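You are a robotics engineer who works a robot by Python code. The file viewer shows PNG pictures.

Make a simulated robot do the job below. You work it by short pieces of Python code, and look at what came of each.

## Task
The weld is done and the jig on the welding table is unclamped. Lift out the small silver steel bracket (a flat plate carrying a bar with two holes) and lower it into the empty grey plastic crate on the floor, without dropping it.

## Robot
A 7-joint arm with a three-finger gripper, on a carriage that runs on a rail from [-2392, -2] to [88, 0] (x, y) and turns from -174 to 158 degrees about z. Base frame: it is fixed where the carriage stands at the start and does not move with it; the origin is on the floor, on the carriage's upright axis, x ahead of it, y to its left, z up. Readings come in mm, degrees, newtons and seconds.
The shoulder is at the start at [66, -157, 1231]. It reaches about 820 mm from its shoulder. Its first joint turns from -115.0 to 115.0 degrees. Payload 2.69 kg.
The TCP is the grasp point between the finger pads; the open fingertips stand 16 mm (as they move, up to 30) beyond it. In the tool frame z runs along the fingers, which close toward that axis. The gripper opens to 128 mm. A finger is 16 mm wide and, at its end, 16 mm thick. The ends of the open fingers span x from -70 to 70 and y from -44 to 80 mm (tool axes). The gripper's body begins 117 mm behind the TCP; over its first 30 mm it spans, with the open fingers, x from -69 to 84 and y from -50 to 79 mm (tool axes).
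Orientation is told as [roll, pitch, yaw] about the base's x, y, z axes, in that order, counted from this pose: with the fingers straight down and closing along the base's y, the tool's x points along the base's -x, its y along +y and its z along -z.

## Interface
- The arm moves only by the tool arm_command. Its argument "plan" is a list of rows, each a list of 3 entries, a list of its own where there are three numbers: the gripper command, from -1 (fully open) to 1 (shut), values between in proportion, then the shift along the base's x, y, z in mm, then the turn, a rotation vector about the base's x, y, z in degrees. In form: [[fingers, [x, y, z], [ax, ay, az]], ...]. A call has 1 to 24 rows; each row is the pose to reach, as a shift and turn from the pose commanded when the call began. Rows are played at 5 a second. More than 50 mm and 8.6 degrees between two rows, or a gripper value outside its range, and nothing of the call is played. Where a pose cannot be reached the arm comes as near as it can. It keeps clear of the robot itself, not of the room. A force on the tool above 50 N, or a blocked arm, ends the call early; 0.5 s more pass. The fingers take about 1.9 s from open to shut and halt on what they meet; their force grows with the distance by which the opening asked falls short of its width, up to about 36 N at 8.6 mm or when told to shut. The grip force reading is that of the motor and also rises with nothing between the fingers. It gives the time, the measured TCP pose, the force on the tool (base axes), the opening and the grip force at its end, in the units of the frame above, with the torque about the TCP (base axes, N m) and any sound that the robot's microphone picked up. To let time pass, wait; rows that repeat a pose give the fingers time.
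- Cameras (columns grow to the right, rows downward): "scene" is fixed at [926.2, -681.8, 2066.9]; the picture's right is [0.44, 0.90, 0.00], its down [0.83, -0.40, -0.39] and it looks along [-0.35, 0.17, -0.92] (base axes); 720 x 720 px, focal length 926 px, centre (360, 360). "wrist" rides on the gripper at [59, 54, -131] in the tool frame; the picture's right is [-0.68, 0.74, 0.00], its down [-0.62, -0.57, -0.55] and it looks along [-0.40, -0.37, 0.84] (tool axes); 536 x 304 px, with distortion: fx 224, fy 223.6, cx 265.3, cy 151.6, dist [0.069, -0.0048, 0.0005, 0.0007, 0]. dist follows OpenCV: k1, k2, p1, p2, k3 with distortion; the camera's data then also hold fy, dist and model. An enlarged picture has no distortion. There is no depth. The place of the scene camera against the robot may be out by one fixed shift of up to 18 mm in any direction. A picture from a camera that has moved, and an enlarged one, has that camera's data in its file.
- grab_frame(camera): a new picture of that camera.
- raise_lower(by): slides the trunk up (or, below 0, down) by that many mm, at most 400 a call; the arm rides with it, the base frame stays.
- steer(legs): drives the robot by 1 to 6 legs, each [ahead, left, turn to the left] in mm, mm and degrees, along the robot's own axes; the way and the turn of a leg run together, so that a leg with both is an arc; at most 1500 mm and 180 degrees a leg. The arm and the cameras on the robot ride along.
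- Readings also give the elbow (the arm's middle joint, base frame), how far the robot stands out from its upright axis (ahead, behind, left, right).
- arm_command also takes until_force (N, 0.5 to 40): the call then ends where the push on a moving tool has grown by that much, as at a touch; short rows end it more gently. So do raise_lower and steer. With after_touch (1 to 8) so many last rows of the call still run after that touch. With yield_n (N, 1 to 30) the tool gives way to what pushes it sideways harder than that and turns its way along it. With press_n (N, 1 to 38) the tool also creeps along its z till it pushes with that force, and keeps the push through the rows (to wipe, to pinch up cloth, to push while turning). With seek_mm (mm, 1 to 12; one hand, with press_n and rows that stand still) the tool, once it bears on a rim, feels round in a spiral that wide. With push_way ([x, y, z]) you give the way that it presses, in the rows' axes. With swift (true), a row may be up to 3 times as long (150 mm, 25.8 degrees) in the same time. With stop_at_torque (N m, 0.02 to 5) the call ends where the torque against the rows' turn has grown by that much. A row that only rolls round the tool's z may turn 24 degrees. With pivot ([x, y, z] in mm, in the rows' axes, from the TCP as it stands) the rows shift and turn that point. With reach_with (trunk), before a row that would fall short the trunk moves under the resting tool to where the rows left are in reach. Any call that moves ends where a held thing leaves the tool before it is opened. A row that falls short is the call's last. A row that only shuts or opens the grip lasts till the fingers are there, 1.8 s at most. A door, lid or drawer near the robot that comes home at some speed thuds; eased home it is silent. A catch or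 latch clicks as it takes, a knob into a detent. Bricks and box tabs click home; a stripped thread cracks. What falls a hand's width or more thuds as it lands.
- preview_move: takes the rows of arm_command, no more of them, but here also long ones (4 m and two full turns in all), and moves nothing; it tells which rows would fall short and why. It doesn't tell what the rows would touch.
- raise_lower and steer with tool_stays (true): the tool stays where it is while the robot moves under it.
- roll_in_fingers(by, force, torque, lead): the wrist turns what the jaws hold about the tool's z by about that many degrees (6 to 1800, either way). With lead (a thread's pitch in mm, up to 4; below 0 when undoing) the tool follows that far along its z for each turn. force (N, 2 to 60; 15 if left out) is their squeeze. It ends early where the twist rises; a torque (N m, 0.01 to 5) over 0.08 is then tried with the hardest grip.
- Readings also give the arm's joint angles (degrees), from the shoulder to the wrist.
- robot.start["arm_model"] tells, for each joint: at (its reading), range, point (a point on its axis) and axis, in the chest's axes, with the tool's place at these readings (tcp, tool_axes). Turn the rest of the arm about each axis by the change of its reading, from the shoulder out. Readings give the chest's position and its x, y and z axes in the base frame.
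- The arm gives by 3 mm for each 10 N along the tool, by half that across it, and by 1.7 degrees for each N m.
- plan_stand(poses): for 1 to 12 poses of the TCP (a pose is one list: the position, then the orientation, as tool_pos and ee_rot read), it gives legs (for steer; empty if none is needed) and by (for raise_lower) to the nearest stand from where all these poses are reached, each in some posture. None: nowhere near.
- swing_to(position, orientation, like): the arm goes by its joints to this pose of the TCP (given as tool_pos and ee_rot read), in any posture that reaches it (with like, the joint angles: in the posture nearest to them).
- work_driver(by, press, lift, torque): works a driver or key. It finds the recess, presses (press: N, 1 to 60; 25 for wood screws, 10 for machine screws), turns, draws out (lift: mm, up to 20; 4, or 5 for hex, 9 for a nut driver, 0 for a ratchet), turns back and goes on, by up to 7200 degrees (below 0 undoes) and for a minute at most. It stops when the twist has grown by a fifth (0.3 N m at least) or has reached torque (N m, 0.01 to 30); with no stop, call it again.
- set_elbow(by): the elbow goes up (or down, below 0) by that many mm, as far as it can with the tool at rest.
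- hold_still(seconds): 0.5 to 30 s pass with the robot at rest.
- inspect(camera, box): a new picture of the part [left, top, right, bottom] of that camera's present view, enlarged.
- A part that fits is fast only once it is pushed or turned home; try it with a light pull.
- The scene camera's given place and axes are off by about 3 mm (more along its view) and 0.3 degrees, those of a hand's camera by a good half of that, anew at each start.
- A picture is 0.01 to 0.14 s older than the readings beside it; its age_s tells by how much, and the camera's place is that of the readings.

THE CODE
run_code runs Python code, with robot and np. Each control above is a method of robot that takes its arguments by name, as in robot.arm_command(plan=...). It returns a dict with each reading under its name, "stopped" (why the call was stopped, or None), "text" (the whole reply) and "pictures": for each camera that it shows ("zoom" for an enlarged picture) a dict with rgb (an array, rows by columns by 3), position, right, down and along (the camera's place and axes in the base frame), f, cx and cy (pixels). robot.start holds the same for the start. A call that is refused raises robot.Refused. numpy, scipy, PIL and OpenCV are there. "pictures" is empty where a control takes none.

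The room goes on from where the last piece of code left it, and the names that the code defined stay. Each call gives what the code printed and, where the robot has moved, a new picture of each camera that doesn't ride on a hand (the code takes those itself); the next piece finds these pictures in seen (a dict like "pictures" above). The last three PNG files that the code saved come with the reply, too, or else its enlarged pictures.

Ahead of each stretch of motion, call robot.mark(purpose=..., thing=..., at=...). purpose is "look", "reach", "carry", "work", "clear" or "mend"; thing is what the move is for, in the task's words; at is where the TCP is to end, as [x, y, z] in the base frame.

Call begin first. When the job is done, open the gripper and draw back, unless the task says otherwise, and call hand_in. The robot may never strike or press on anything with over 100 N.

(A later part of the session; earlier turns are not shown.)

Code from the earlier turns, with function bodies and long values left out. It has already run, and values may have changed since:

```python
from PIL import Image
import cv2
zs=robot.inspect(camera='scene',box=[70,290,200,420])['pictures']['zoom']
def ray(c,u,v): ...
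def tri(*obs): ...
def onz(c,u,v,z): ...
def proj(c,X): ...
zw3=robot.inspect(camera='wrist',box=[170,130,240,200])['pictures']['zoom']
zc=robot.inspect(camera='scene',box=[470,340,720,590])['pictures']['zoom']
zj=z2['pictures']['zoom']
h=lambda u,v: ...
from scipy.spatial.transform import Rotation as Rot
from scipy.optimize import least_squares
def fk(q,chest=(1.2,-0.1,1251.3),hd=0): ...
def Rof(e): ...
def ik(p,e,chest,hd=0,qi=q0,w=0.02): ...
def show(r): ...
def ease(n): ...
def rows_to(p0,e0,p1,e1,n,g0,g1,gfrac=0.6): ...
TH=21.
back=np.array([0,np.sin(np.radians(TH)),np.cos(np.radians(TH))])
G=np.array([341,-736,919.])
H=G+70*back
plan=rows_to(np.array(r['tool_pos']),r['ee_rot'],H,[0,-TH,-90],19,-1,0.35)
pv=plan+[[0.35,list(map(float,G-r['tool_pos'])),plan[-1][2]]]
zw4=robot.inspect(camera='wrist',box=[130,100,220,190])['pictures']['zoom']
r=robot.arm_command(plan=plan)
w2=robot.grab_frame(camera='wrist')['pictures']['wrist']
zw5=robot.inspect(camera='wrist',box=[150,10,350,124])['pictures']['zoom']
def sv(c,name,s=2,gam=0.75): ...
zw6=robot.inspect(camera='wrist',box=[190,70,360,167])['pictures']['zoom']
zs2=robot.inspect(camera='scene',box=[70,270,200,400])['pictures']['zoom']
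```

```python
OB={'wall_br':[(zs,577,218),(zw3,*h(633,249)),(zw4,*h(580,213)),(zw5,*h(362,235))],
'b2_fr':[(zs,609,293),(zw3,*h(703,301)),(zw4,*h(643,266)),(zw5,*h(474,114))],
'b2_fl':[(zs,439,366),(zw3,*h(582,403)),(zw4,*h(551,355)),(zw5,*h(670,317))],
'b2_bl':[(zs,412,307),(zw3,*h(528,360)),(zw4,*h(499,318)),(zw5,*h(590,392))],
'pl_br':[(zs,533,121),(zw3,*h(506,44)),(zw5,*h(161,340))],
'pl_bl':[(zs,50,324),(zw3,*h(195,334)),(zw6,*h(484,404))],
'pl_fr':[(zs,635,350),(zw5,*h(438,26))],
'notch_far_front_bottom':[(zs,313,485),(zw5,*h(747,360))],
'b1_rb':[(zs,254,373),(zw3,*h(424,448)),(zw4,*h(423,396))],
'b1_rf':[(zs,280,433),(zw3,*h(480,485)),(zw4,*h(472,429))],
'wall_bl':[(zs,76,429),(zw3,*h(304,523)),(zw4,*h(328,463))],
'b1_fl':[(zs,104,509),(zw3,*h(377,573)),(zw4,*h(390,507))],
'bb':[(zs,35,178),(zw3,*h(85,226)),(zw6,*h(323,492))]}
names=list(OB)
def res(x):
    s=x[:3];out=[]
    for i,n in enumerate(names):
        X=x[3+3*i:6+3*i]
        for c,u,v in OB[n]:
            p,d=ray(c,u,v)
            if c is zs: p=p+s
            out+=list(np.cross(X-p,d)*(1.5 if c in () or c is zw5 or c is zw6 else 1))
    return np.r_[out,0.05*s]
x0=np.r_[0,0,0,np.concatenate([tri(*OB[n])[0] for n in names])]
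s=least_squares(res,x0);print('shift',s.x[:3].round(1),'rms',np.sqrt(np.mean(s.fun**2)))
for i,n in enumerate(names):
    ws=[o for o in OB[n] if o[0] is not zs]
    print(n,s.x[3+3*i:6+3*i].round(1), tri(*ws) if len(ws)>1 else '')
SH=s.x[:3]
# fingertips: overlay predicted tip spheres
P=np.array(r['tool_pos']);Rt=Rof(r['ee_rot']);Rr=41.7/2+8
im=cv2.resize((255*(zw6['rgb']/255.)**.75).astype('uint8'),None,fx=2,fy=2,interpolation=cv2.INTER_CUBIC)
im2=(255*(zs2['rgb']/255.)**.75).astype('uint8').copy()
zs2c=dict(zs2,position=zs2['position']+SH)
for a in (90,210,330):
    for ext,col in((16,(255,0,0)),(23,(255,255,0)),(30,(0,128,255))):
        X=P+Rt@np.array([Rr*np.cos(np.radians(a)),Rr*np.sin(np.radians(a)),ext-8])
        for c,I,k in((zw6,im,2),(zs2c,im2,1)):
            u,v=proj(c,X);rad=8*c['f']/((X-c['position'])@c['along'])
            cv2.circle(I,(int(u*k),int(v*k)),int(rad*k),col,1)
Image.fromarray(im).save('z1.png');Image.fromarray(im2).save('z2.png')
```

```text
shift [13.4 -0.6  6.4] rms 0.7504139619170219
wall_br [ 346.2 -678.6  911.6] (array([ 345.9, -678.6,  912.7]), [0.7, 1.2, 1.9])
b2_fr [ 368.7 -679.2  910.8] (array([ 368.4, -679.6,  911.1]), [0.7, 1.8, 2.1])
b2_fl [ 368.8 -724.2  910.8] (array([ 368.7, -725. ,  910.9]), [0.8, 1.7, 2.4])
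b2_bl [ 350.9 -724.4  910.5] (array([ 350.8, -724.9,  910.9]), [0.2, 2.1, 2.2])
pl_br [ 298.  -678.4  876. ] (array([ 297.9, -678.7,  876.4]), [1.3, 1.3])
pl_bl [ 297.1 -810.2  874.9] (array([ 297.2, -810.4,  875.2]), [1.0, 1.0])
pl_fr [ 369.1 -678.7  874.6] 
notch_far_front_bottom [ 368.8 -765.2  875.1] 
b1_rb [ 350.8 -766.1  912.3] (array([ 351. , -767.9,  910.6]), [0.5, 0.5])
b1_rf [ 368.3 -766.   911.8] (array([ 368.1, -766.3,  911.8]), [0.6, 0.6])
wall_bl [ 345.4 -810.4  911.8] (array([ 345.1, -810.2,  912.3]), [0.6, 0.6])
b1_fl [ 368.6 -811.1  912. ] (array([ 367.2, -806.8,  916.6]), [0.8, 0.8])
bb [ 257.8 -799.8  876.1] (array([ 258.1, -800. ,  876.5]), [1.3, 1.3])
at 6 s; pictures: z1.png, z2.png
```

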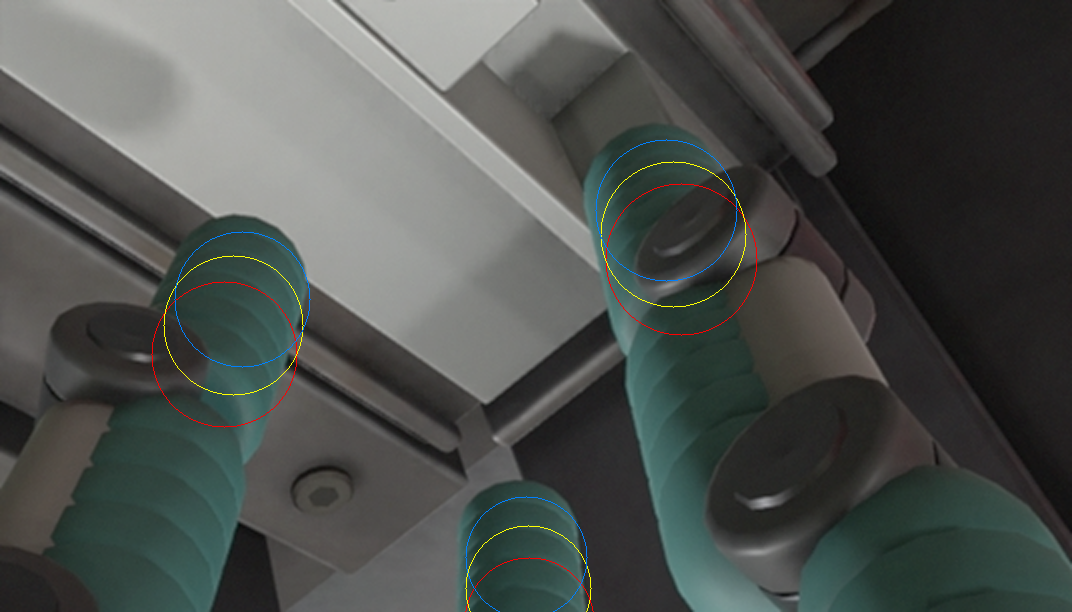

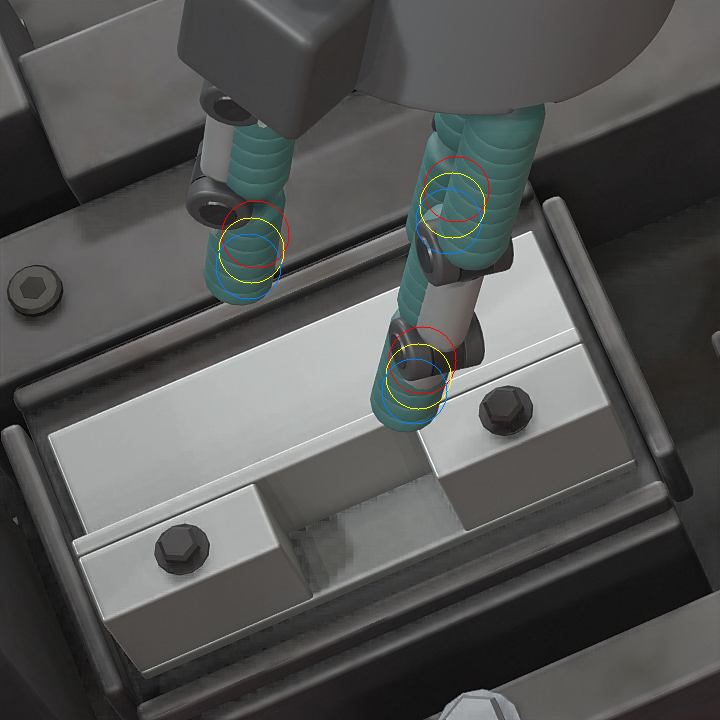

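```python
XB={n:s.x[3+3*i:6+3*i] for i,n in enumerate(names)}
def rr(t):
    out=[]
    for n in names:
        for c,u,v in OB[n]:
            if c is zw5 or c is zw6:
                p,d=ray(c,u,v);out+=list(np.cross(XB[n]+t-p,d))
    return np.array(out)
t=least_squares(rr,[0,0,0.]);print(t.x.round(2),np.sqrt(np.mean(t.fun**2)))
# knuckle of the single finger, in the tool frame
p,d=ray(zw6,*h(695,222));pt=Rt.T@(p-P);dt=Rt.T@d;print('knuckle',(pt+dt*(10.5-pt[0])/dt[0]).round(1))
p,d=ray(zs2c,403,350);pt=Rt.T@(p-P);dt=Rt.T@d;print('knuckle',(pt+dt*(-10.5-pt[0])/dt[0]).round(1))
for a,b in [((405,400),(652,195)),((238,272),(524,543))]:
    X,e=tri((zs2c,*a),(zw6,*h(*b)));print('tip centre',(Rt.T@(X-P)).round(1),e)
```

```text
[ 0.4   0.92 -0.33] 0.29793191024917093
knuckle [ 10.5  35.5 -12.3]
knuckle [-10.5  36.1 -12.1]
tip centre [-0.4 27.1 29.2] [0.5, 0.5]
tip centre [-26.2 -16.1  27.4] [0.5, 0.5]
at 6 s; pictures: none, as the robot has not moved
```

```python
G=np.array([345.2,-739.3,915.5])
robot.mark(purpose='reach',thing='silver steel bracket',at=list(map(float,G)))
plan=rows_to(np.array(r['tool_pos']),r['ee_rot'],G,[0,-TH,-90.2],8,0.35,0.53,gfrac=0.4)
r=robot.arm_command(plan=plan,until_force=6);show(r)
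zw7=robot.inspect(camera='wrist',box=[150,50,390,186])['pictures']['zoom'];sv(zw7,'z1.png')
zs3=robot.inspect(camera='scene',box=[70,280,200,410])['pictures']['zoom'];sv(zs3,'z2.png',1)
```

```text
t: 9.3
tool_pos: [343.9, -738.9, 914.4]
ee_rot: [-0.1, -20.8, -90.3]
force: [-0.6, -0.3, 0.8]
ft_torque: [0.0, -0.02, -0.01]
finger_gap: 30.0
grip_force: 0.0
joint angles: [74.3, -2.1, 83.9, 32.1, -23.0, 52.0, 10.0]
elbow: [277.4, -425.6, 1246.9]
joints allow a turn about the tool's z of: [170.0, -180.0]
trunk travel left (down, up): [-868.0, 122.0]
robot x, y, heading: [84.9, 3.4, -0.1]
stands out: [338.0, 2687.0, 229.0, 779.0]
chest position: [85.0, 0.3, 1252.2]
chest axes: [[1.0, 0.0009, -0.0001], [-0.0009, 1.0, 0.0001], [0.0001, -0.0001, 1.0]]
at 9 s; pictures: scene, z1.png, z2.png
```

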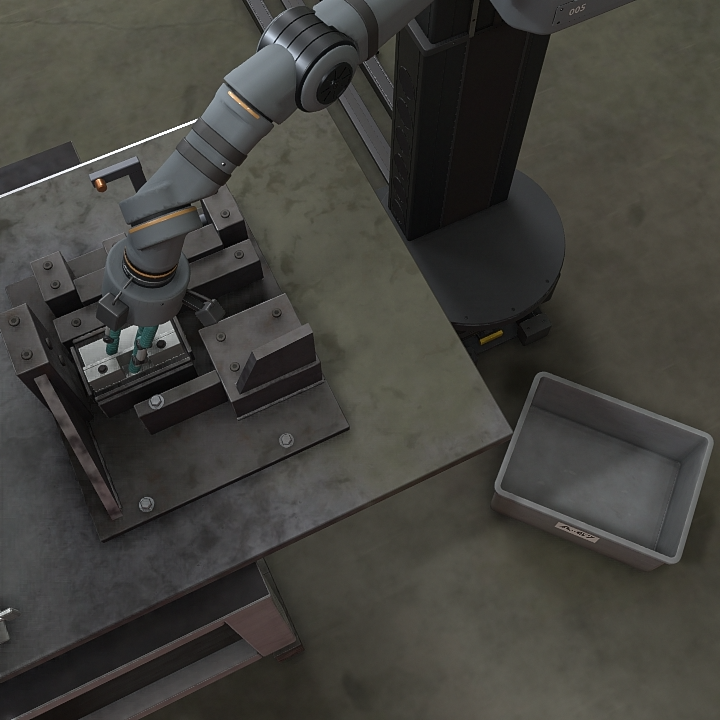

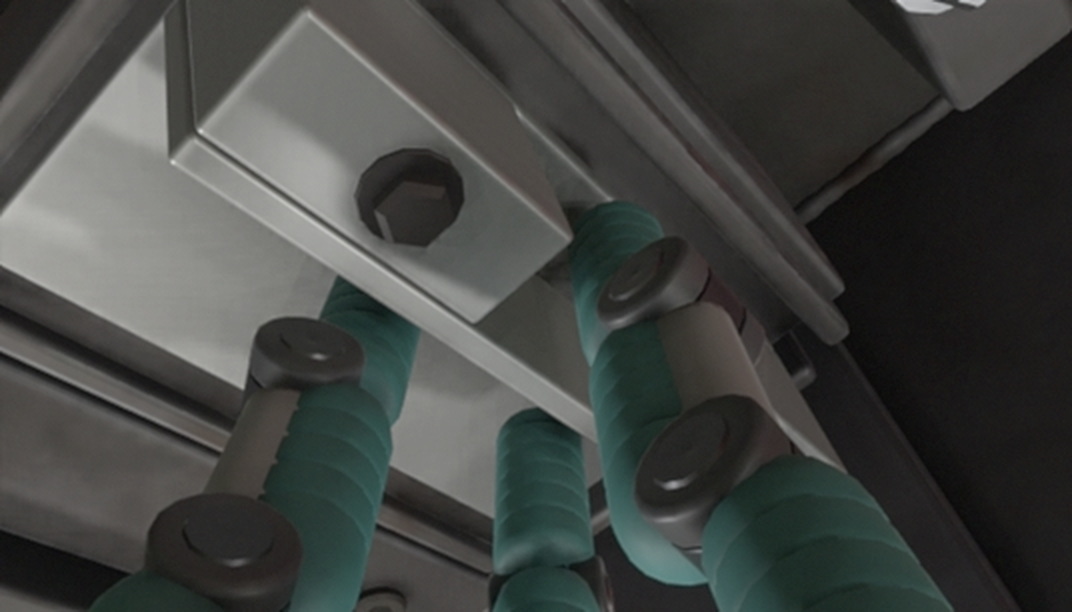

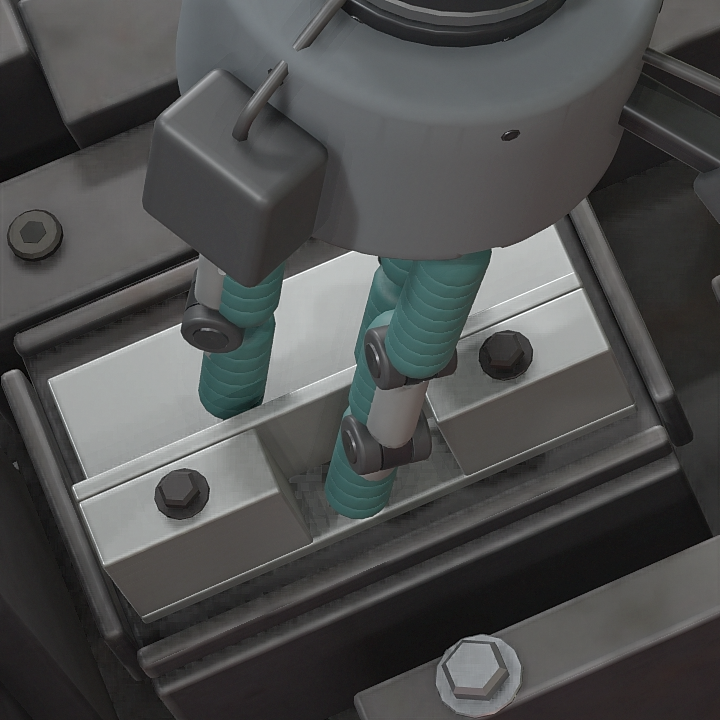

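```python
robot.mark(purpose='reach',thing='silver steel bracket',at=list(map(float,G)))
r=robot.arm_command(plan=[[1,[0,0,0],[0,0,0]],[1,[0,0,0],[0,0,0]]]);show(r)
zw8=robot.inspect(camera='wrist',box=[150,50,390,186])['pictures']['zoom'];sv(zw8,'z1.png')
zs4=robot.inspect(camera='scene',box=[70,280,200,410])['pictures']['zoom'];sv(zs4,'z2.png',1)
```

```text
t: 10.4
tool_pos: [344.2, -739.9, 914.4]
ee_rot: [0.1, -20.9, -90.3]
force: [0.7, -0.3, 0.9]
mean force: [0.33, 0.06, 0.12]
ft_torque: [-0.03, -0.02, 0.07]
finger_gap: 11.7
grip_force: 35.8
joint angles: [74.5, -2.3, 83.3, 33.6, -22.3, 50.7, 10.2]
elbow: [274.8, -429.1, 1250.7]
joints allow a turn about the tool's z of: [170.0, -180.0]
trunk travel left (down, up): [-868.0, 122.0]
robot x, y, heading: [84.9, 3.4, -0.1]
stands out: [338.0, 2687.0, 229.0, 771.0]
chest position: [84.9, 0.4, 1252.2]
chest axes: [[1.0, 0.001, 0.0], [-0.001, 1.0, 0.0], [0.0, 0.0, 1.0]]
at 10 s; pictures: scene, z1.png, z2.png
```

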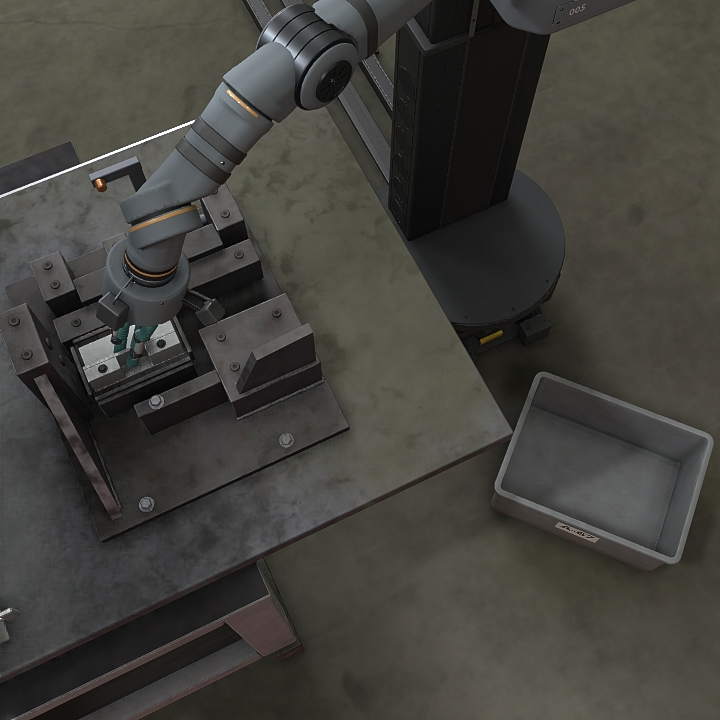

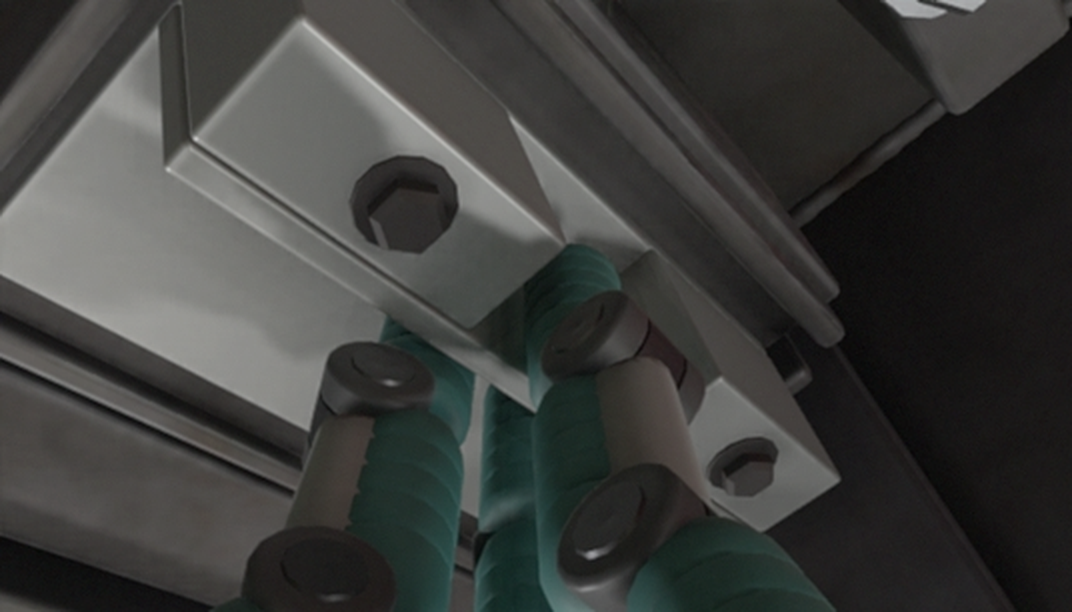

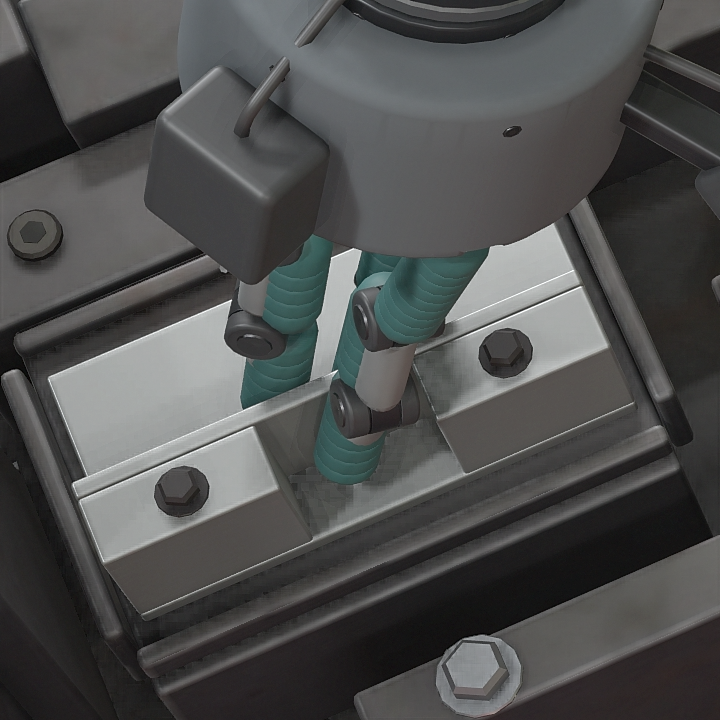

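```python
Pg=np.array(r['tool_pos']);Eg=r['ee_rot']
robot.mark(purpose='carry',thing='silver steel bracket',at=[344.,-730.,1010.])
zz=[3,9,19,33,50,67,82,92,96]
plan=[[1,[0,max(0,z-25)*0.14,z],[0,0,0]] for z in zz]
r=robot.arm_command(plan=plan);show(r)
zw9=robot.inspect(camera='wrist',box=[150,50,390,186])['pictures']['zoom'];sv(zw9,'z1.png')
zs5=robot.inspect(camera='scene',box=[40,270,220,450])['pictures']['zoom'];sv(zs5,'z2.png',1)
```

```text
t: 12.6
tool_pos: [344.2, -729.4, 1009.5]
ee_rot: [0.0, -20.8, -90.4]
force: [1.1, -0.8, -5.4]
ft_torque: [0.05, 0.03, -0.03]
finger_gap: 11.5
grip_force: 36.0
joint angles: [77.1, -6.1, 65.8, 47.8, -23.8, 54.9, 10.0]
elbow: [271.9, -416.3, 1332.9]
joints allow a turn about the tool's z of: [180.0, -180.0]
trunk travel left (down, up): [-868.0, 122.0]
robot x, y, heading: [84.9, 3.4, -0.1]
stands out: [338.0, 2687.0, 228.0, 761.0]
chest position: [84.8, -0.5, 1248.3]
chest axes: [[1.0, 0.001, -0.0003], [-0.001, 1.0, 0.0007], [0.0003, -0.0007, 1.0]]
at 13 s; pictures: scene, z1.png, z2.png
```

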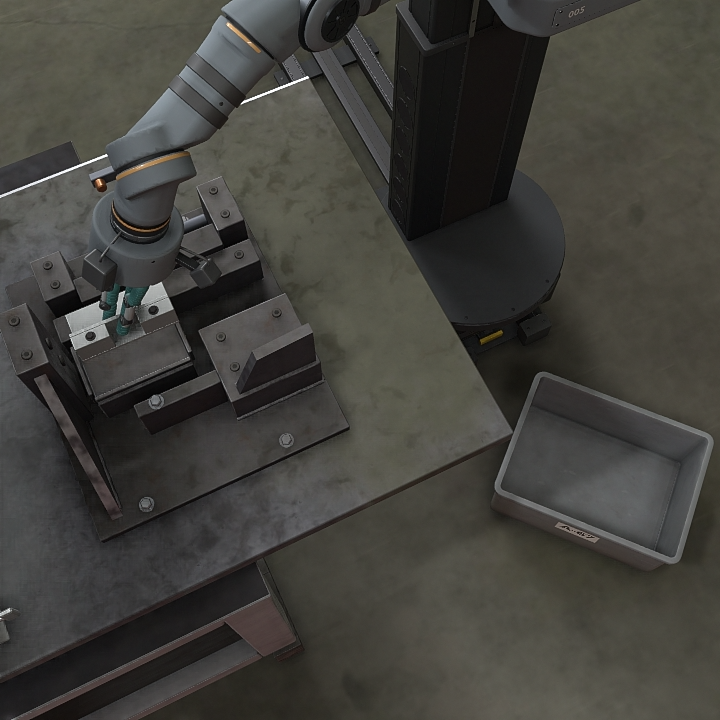

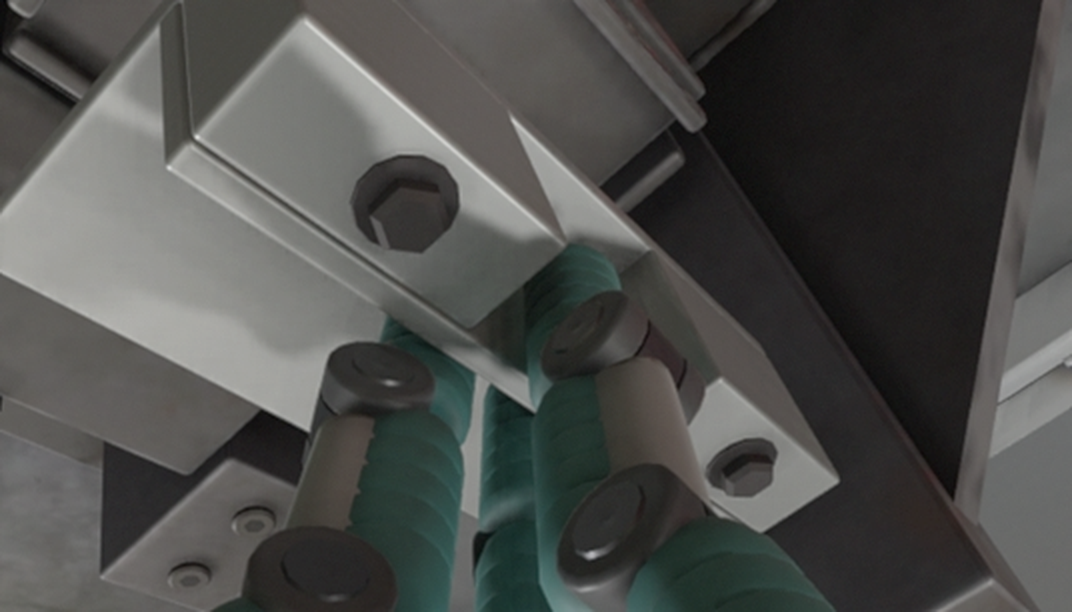

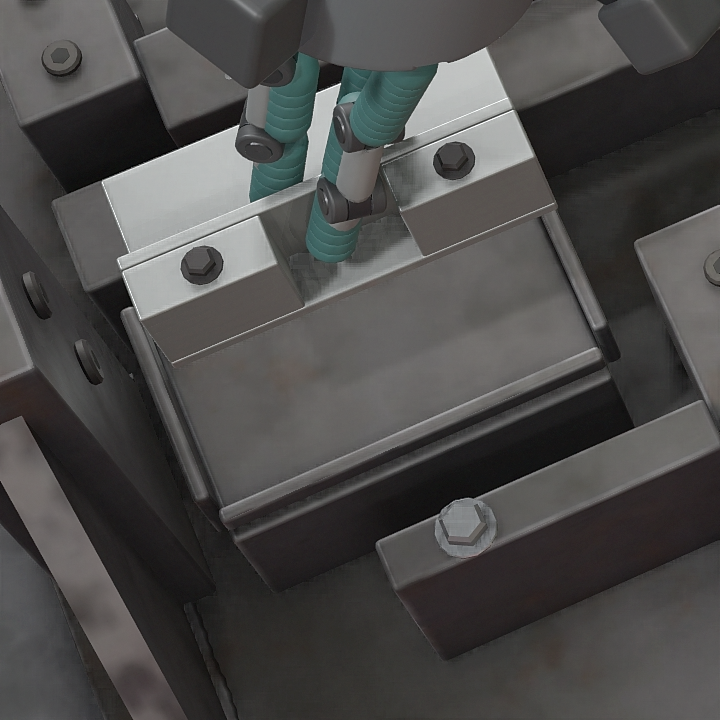

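```python
zcc=dict(zc,position=zc['position']+SH);zjc=dict(zj,position=zj['position']+SH)
print('floor corners',onz(zcc,178,190,5),onz(zcc,606,358,5))
for z in (200,210,220):
    c=np.array([onz(zcc,*p,z)[:2] for p in [(205,103),(688,283),(587,629),(86,428)]]);print(z,c.tolist(),c.mean(0))
# rib: top corner height from its foot
for zt in (930,945,960,975): print('rib',zt,onz(zjc,537,334,zt),'foot',onz(zjc,541,375,886))
def trap(n,k=4):
    v=np.minimum(1,np.minimum(np.arange(1,n+1),np.arange(n,0,-1))/k);return np.cumsum(v)/v.sum()
P0=np.array(r['tool_pos']);E0=r['ee_rot']
C=np.array([670,17.]);u=np.array([np.cos(np.radians(41.5)),np.sin(np.radians(41.5))])
P1=np.r_[C+30*u,900]
cp=np.array([P0,[400,-600,1130],[640,-330,1120],P1])
tt=np.linspace(0,1,400)[:,None]
B=(1-tt)**3*cp[0]+3*(1-tt)**2*tt*cp[1]+3*(1-tt)*tt**2*cp[2]+tt**3*cp[3]
L=np.r_[0,np.cumsum(np.linalg.norm(np.diff(B,axis=0),axis=1))]
S=trap(24,4);pts=np.array([[np.interp(s_*L[-1],L,B[:,k]) for k in range(3)] for s_ in S])
dy=41.5-E0[2]
plan=[[1,list(map(float,p-P0)),[0,0,float(s_*dy)]] for p,s_ in zip(pts,S)]
print(L[-1],np.linalg.norm(np.diff(np.vstack([P0,pts]),axis=0),axis=1).max())
q=np.array(r['joint angles'])
for p,s_ in zip(pts,S):
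    q,e=ik(p,[0,-TH,E0[2]+s_*dy],np.array([85,0,1250.]),0,qi=q,w=0.05);print(p.round(),q,e)
show(robot.preview_move(plan=plan))
```

```text
floor corners [442.8  13.5   5. ] [718.  250.4   5. ]
200 [[437.9, 1.4], [717.3, 248.7], [897.9, 40.9], [618.6, -203.3]] [667.925  21.925]
210 [[440.6, -2.2], [718.5, 243.7], [898.1, 37.0], [620.3, -205.8]] [669.375  18.175]
220 [[443.3, -5.9], [719.7, 238.8], [898.3, 33.1], [622.0, -208.4]] [670.825  14.4  ]
rib 930 [ 446.4 -512.4  930. ] foot [ 461.9 -518.3  886. ]
rib 945 [ 452.8 -514.7  945. ] foot [ 461.9 -518.3  886. ]
rib 960 [ 459.3 -516.9  960. ] foot [ 461.9 -518.3  886. ]
rib 975 [ 465.8 -519.1  975. ] foot [ 461.9 -518.3  886. ]
901.1888767920581 42.91086829564697
[ 348. -722. 1016.] [ 78.  -7.  63.  53. -23.  52.  10.] 0.0
[ 355. -706. 1029.] [ 79.  -9.  58.  61. -21.  48.  10.] 0.0
[ 369. -682. 1044.] [ 80. -13.  52.  70. -19.  44.   8.] 0.0
[ 389. -648. 1061.] [ 81. -17.  45.  80. -17.  40.   5.] 0.0
[ 411. -613. 1073.] [ 82. -21.  40.  87. -15.  37.   2.] 0.0
[ 434. -577. 1080.] [ 82. -25.  36.  94. -13.  35.  -0.] 0.0
[ 456. -541. 1085.] [ 82. -29.  32.  99. -11.  32.  -3.] 0.0
[ 479. -504. 1086.] [ 81. -33.  30. 104.  -9.  30.  -5.] 0.0
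[ 501. -468. 1085.] [ 81. -37.  28. 107.  -7.  28.  -7.] 0.0
[ 522. -431. 1082.] [ 80. -41.  27. 110.  -5.  25.  -9.] 0.0
[ 543. -393. 1076.] [ 79. -45.  27. 113.  -3.  23. -12.] 0.0
[ 562. -356. 1069.] [ 78. -49.  27. 114.  -0.  21. -14.] 0.0
[ 581. -318. 1059.] [ 77. -53.  28. 115.   3.  18. -17.] 0.0
[ 598. -281. 1048.] [ 76. -57.  30. 115.   6.  16. -20.] 0.0
[ 614. -243. 1036.] [ 76. -62.  33. 114.  10.  15. -24.] 0.0
[ 629. -205. 1021.] [ 76. -67.  36. 112.  14.  14. -29.] 0.0
[ 643. -168. 1006.] [ 76. -72.  40. 109.  17.  13. -34.] 0.0
[ 655. -130.  989.] [ 77. -76.  44. 105.  21.  13. -39.] 0.0
[666. -93. 971.] [ 76. -80.  49. 100.  23.  14. -45.] 0.0
[675. -55. 952.] [ 75. -83.  53.  95.  25.  15. -50.] 0.0
[683. -18. 932.] [ 74. -84.  58.  90.  27.  17. -54.] 0.0
[688.   9. 916.] [ 72. -85.  62.  86.  28.  18. -58.] 0.0
[691.  28. 905.] [ 70. -85.  64.  83.  28.  19. -60.] 0.0
[692.  37. 900.] [ 69. -85.  65.  81.  28.  19. -61.] 0.0
every row is in reach
at 13 s; pictures: scene
```

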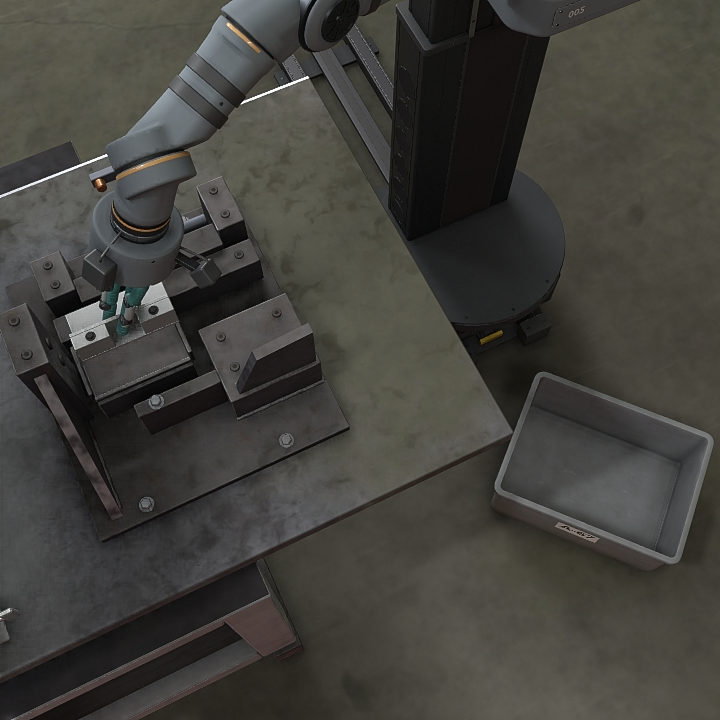

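```python
robot.mark(purpose='carry',thing='silver steel bracket',at=[float(P1[0]),float(P1[1]),48.])
r=robot.arm_command(plan=plan);show(r)
w3=robot.grab_frame(camera='wrist')['pictures']['wrist'];sv(w3,'w.png')
zw10=robot.inspect(camera='wrist',box=[150,50,390,186])['pictures']['zoom'];sv(zw10,'z1.png')
```

```text
t: 17.9
tool_pos: [692.2, 37.4, 901.4]
ee_rot: [-0.3, -20.9, 41.5]
force: [0.0, 0.0, -6.3]
ft_torque: [-0.03, -0.02, -0.04]
finger_gap: 11.5
grip_force: 35.8
joint angles: [67.7, -83.5, 64.8, 82.9, 29.6, 18.3, -62.1]
elbow: [469.1, -70.7, 1343.6]
joints allow a turn about the tool's z of: [340.0, -120.0]
trunk travel left (down, up): [-868.0, 122.0]
robot x, y, heading: [84.8, 3.4, -0.1]
stands out: [643.0, 2687.0, 229.0, 219.0]
chest position: [86.4, -0.7, 1250.2]
chest axes: [[1.0, 0.0009, -0.0003], [-0.0009, 1.0, 0.0], [0.0003, 0.0, 1.0]]
at 18 s; pictures: scene, w.png, z1.png
```

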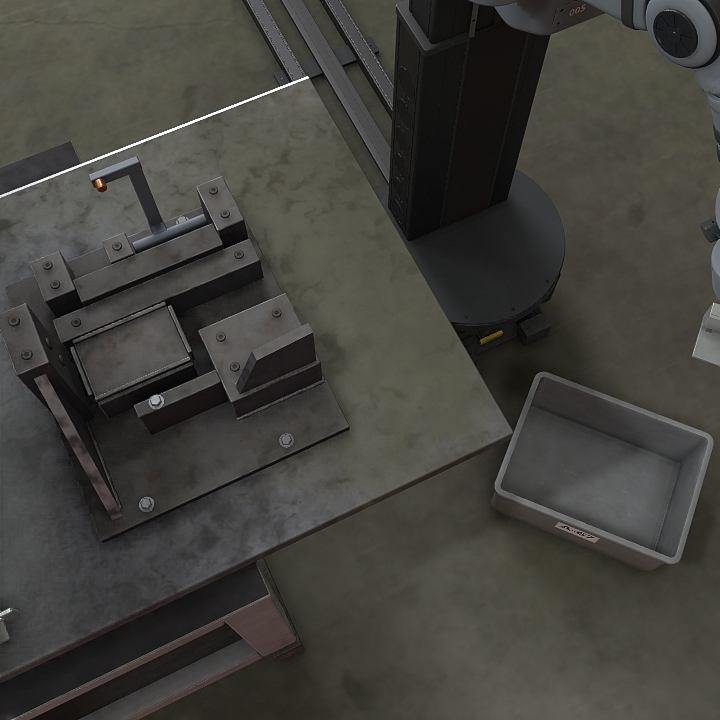

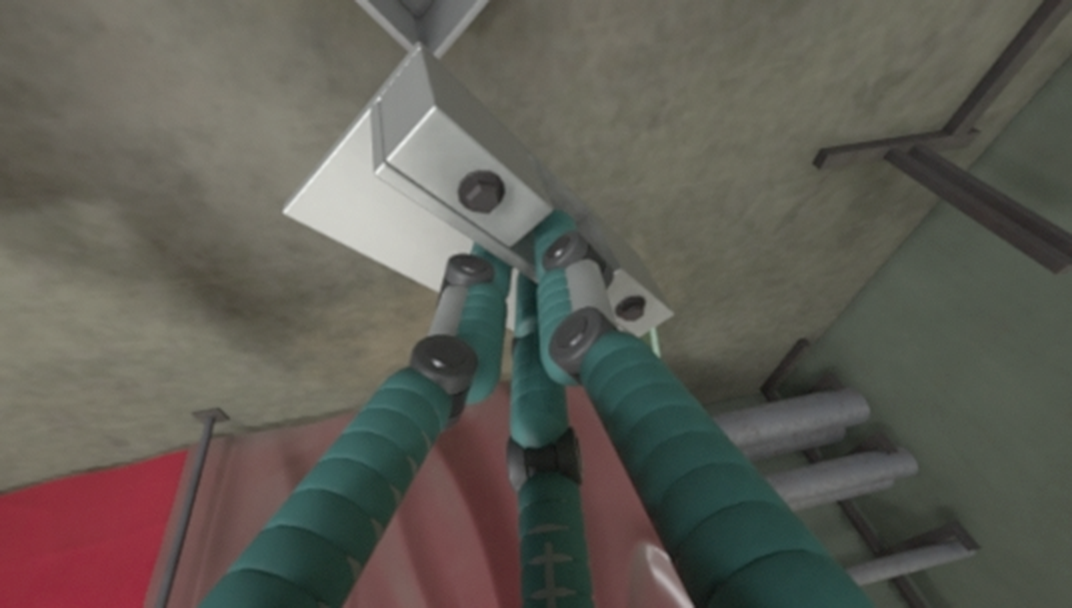

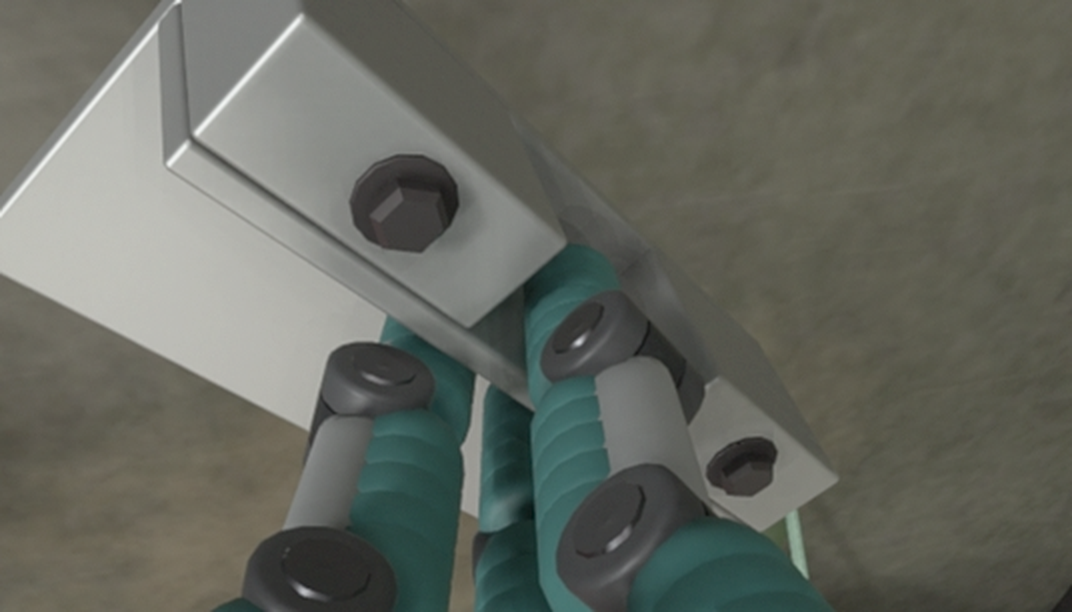

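```python
def projw(c,X):
    Rm=np.array([c['right'],c['down'],c['along']]);v=Rm@(np.array(X,float)-c['position']);x,y=v[0]/v[2],v[1]/v[2]
    k1,k2,p1,p2,k3=c['dist'];r2=x*x+y*y;k=1+k1*r2+k2*r2*r2
    return c['cx']+c['f']*(x*k+2*p1*x*y+p2*(r2+2*x*x)), c['cy']+c['fy']*(y*k+p1*(r2+2*y*y)+2*p2*x*y)
rim=np.array([[442,-4,215],[719,241,215],[898,35,215],[621,-207,215.]])
print([np.round(np.array(projw(w3,X))*2) for X in rim])
robot.mark(purpose='carry',thing='silver steel bracket',at=[float(P1[0]),float(P1[1]),48.])
r=robot.raise_lower(by=-400);show(r)
w4=robot.grab_frame(camera='wrist')['pictures']['wrist']
im=cv2.resize(w4['rgb'],None,fx=2,fy=2,interpolation=cv2.INTER_CUBIC)
for i in range(4):
    for t_ in np.linspace(0,1,20):
        u_,v_=projw(w4,rim[i]*(1-t_)+rim[(i+1)%4]*t_)
        if abs(u_)<2000 and abs(v_)<2000: cv2.circle(im,(int(u_*2),int(v_*2)),2,(255,0,0),-1)
Image.fromarray(im).save('w.png')
```

```text
[array([ 265., -582.]), array([555., -79.]), array([426.,  74.]), array([ 130., -211.])]
t: 23.1
tool_pos: [692.4, 38.0, 502.1]
ee_rot: [-0.1, -21.0, 41.5]
force: [0.1, -0.1, -5.6]
ft_torque: [-0.03, 0.01, -0.03]
finger_gap: 11.5
grip_force: 35.7
joint angles: [68.4, -84.2, 64.6, 82.4, 28.1, 18.9, -60.6]
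elbow: [466.3, -71.3, 939.6]
trunk travel left (down, up): [-468.0, 522.0]
robot x, y, heading: [84.9, 3.4, -0.1]
stands out: [643.0, 2687.0, 229.0, 219.0]
chest position: [85.5, 0.4, 849.7]
chest axes: [[1.0, 0.0009, -0.0004], [-0.0009, 1.0, 0.0], [0.0004, 0.0, 1.0]]
at 23 s; pictures: scene, w.png
```

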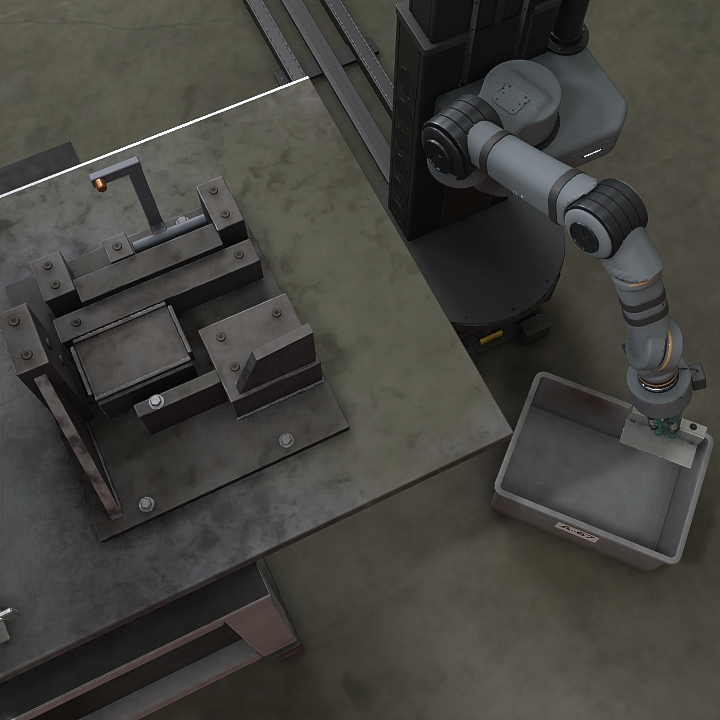

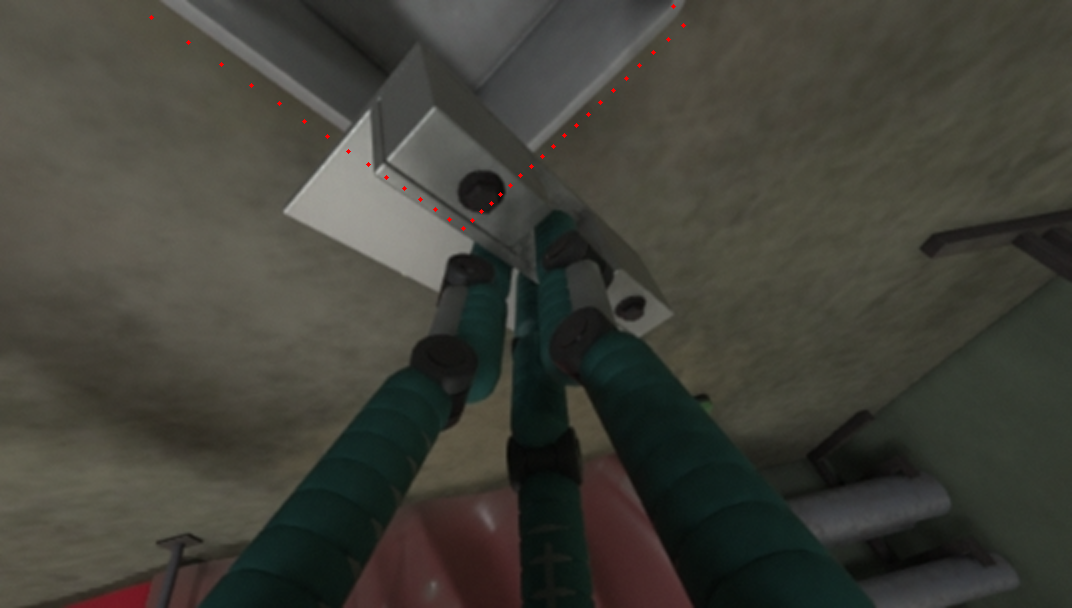

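```python
def rayw(c,u,v):
    K=np.array([[c['f'],0,c['cx']],[0,c['fy'],c['cy']],[0,0,1]])
    x,y=cv2.undistortPoints(np.array([[[u,v]]],float),K,np.array(c['dist']))[0,0]
    d=c['along']+x*c['right']+y*c['down'];return np.array(c['position']),d/np.linalg.norm(d)
def wz(c,u,v,z):
    p,d=rayw(c,u/2,v/2);return (p+d*(z-p[2])/d[2])[:2]
vv=np.array([-u[1],u[0]])
loc=lambda p:np.round([(np.array(p[:2])-C)@u,(np.array(p[:2])-C)@vv])
for z in (140,160,180,200,220):
    # outer rim edges
    print(z,'scene near side',loc(onz(zcc,330,545,z)),'far end',loc(onz(zcc,655,470,z)),'| w4 side',loc(wz(w4,165,3,z)),loc(wz(w4,345,130,z)),'end',loc(wz(w4,680,5,z)),loc(wz(w4,535,150,z)),'| w3 corner',loc(wz(w3,430,60,z)))
for z in (0,10,20,40):
    print(z,'floor scene',loc(onz(zcc,606,358,z)),loc(onz(zcc,532,602,z)),loc(onz(zcc,178,190,z)),'w4 end',loc(wz(w4,555,3,z)),loc(wz(w4,482,85,z)),'side',loc(wz(w4,305,3,z)),loc(wz(w4,388,72,z)))
za=robot.inspect(camera='wrist',box=[70,0,350,110])['pictures']['zoom'];sv(za,'z1.png')
zb=robot.inspect(camera='scene',box=[470,340,720,590])['pictures']['zoom'];sv(zb,'z2.png',1)
```

```text
140 scene near side [  11. -127.] far end [217.  18.] | w4 side [ -89. -156.] [  55. -156.] end [215. 156.] [220. -38.] | w3 corner [ 197. -134.]
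160 scene near side [   9. -133.] far end [212.  11.] | w4 side [ -88. -147.] [  50. -147.] end [203. 152.] [207. -34.] | w3 corner [ 191. -130.]
180 scene near side [   6. -139.] far end [207.   3.] | w4 side [ -88. -138.] [  44. -138.] end [191. 147.] [195. -30.] | w3 corner [ 185. -126.]
200 scene near side [   3. -145.] far end [202.  -4.] | w4 side [ -87. -129.] [  39. -129.] end [178. 143.] [182. -26.] | w3 corner [ 178. -121.]
220 scene near side [   0. -151.] far end [197. -12.] | w4 side [ -86. -120.] [  33. -120.] end [166. 138.] [170. -22.] | w3 corner [ 172. -117.]
0 floor scene [192. 145.] [189. -68.] [-172.  150.] w4 end [182.  72.] [183. -54.] side [  -9. -126.] [  89. -123.]
10 floor scene [190. 141.] [187. -71.] [-173.  146.] w4 end [178.  72.] [179. -52.] side [ -10. -123.] [  87. -120.]
20 floor scene [187. 137.] [185. -75.] [-173.  142.] w4 end [174.  72.] [175. -51.] side [ -11. -120.] [  84. -117.]
40 floor scene [183. 129.] [181. -81.] [-174.  134.] w4 end [166.  71.] [166. -47.] side [ -13. -114.] [  79. -112.]
at 23 s; pictures: z1.png, z2.png
```

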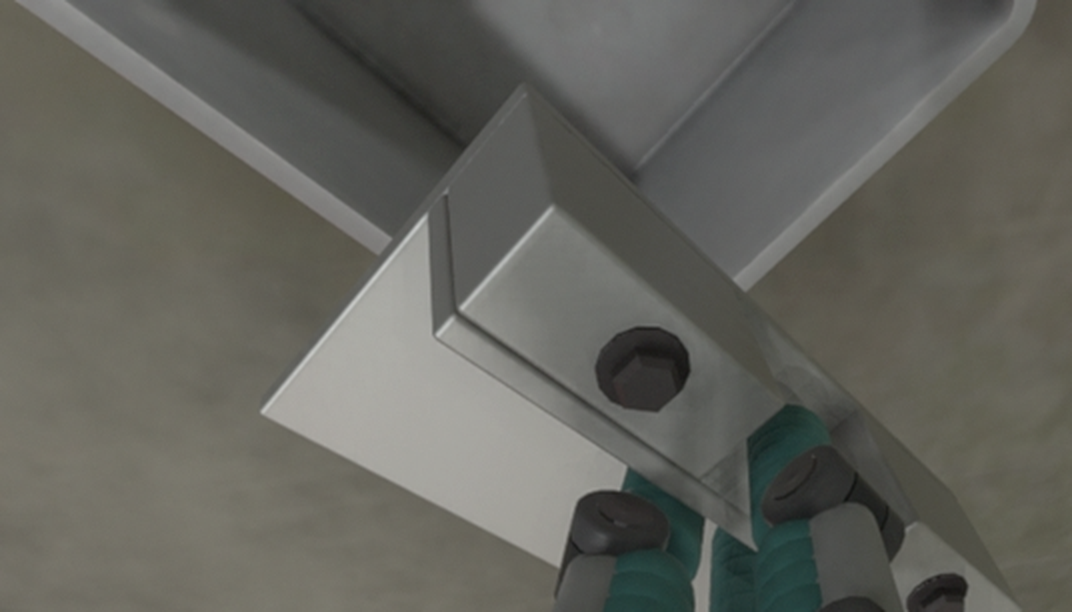

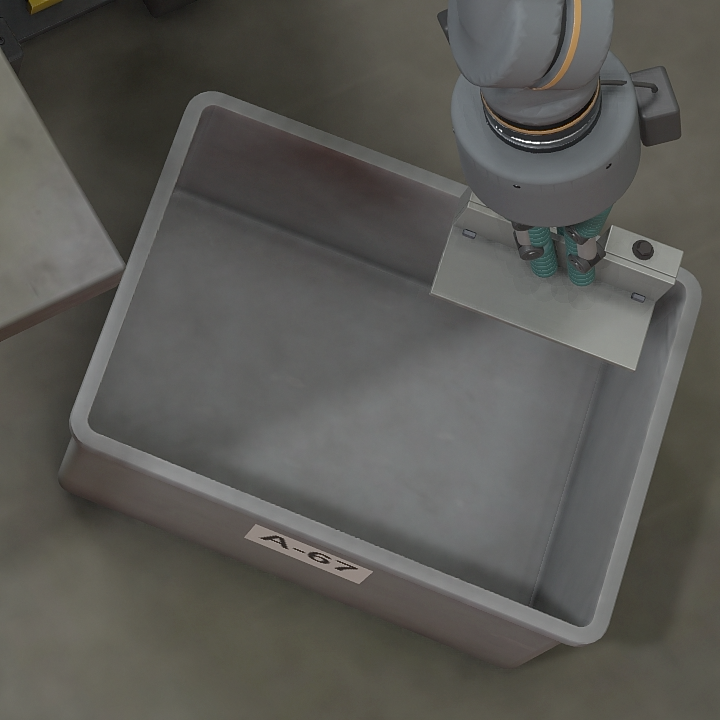

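```python
robot.mark(purpose='carry',thing='silver steel bracket',at=[float(P1[0]),float(P1[1]),48.])
r=robot.raise_lower(by=-400);show(r)
w5=robot.grab_frame(camera='wrist')['pictures']['wrist'];sv(w5,'w.png')
zb=robot.inspect(camera='scene',box=[470,340,720,590])['pictures']['zoom'];sv(zb,'z2.png',1)
```

```text
t: 28.1
tool_pos: [694.2, 37.0, 103.5]
ee_rot: [0.1, -20.8, 41.4]
force: [-0.4, 0.0, -5.9]
ft_torque: [-0.07, 0.01, -0.01]
finger_gap: 11.5
grip_force: 35.6
joint angles: [69.0, -84.7, 65.9, 80.7, 27.5, 19.7, -60.4]
elbow: [468.7, -73.5, 539.3]
trunk travel left (down, up): [-68.0, 922.0]
robot x, y, heading: [84.9, 3.4, -0.1]
stands out: [644.0, 2687.0, 229.0, 218.0]
chest position: [85.0, -0.4, 453.1]
chest axes: [[1.0, 0.0009, -0.0005], [-0.0009, 1.0, 0.0], [0.0005, 0.0, 1.0]]
at 28 s; pictures: scene, w.png, z2.png
```

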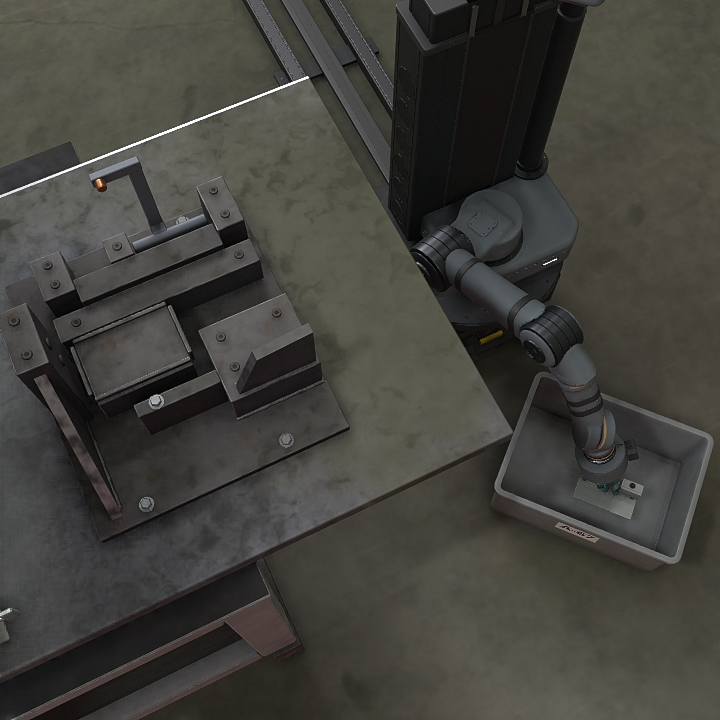

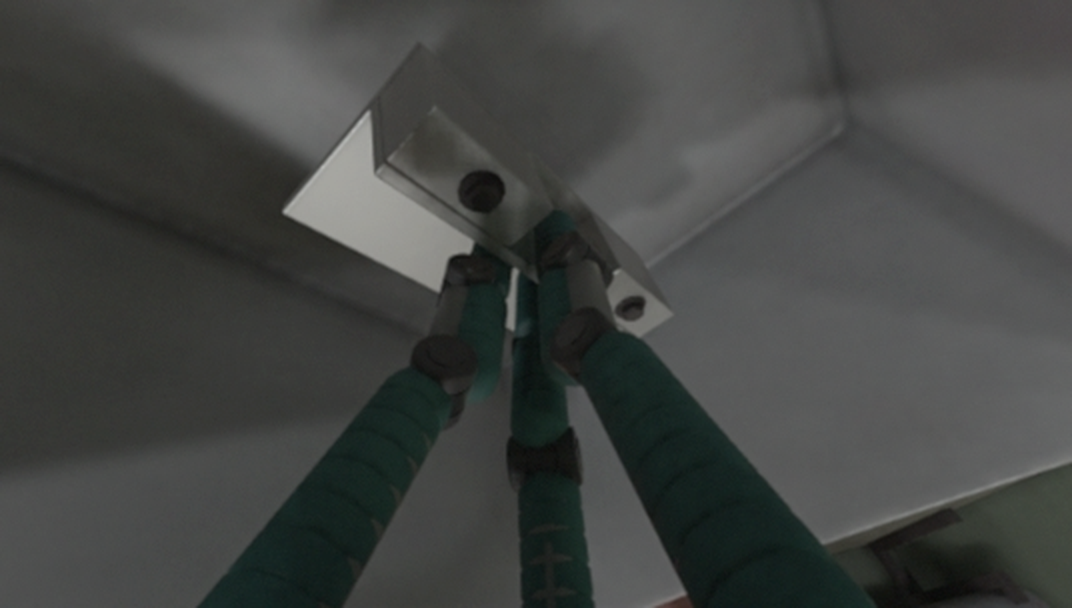

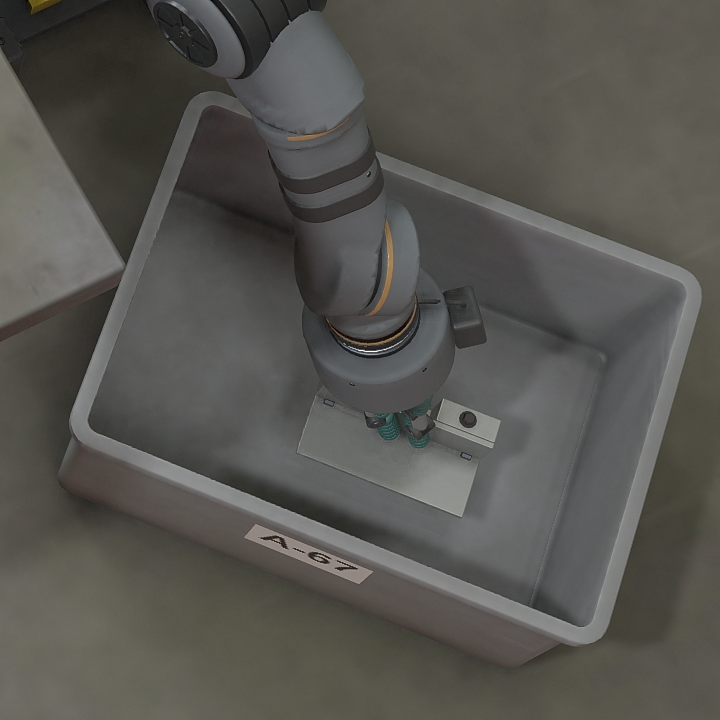

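```python
robot.mark(purpose='carry',thing='silver steel bracket',at=[694.,37.,48.])
zz=list(range(5,45,5))+[44,47,50,52.5,55,57.5,60,62.5,65]
r=robot.arm_command(plan=[[1,[0,0,-float(z)],[0,0,0]] for z in zz],until_force=5);show(r)
w6=robot.grab_frame(camera='wrist')['pictures']['wrist'];sv(w6,'w.png')
zb=robot.inspect(camera='scene',box=[540,430,670,560])['pictures']['zoom'];sv(zb,'z2.png',1)
```

```text
t: 31.8
tool_pos: [692.7, 36.9, 46.1]
ee_rot: [0.1, -20.8, 41.4]
force: [0.3, 0.5, -4.7]
ft_torque: [0.02, -0.01, 0.01]
finger_gap: 11.5
grip_force: 35.5
joint angles: [70.4, -86.0, 75.9, 73.0, 32.6, 17.6, -64.7]
elbow: [473.3, -72.3, 490.1]
joints allow a turn about the tool's z of: [350.0, -120.0]
trunk travel left (down, up): [-71.0, 919.0]
robot x, y, heading: [84.9, 3.4, -0.1]
stands out: [644.0, 2687.0, 229.0, 218.0]
chest position: [85.0, -0.4, 453.0]
chest axes: [[1.0, 0.0009, -0.0005], [-0.0009, 1.0, 0.0], [0.0005, 0.0, 1.0]]
stopped in row 16: the force on the tool changed by as much as was asked; the commanded pose now lies on the row's line, as far along as the tool got
at 32 s; pictures: scene, w.png, z2.png
```

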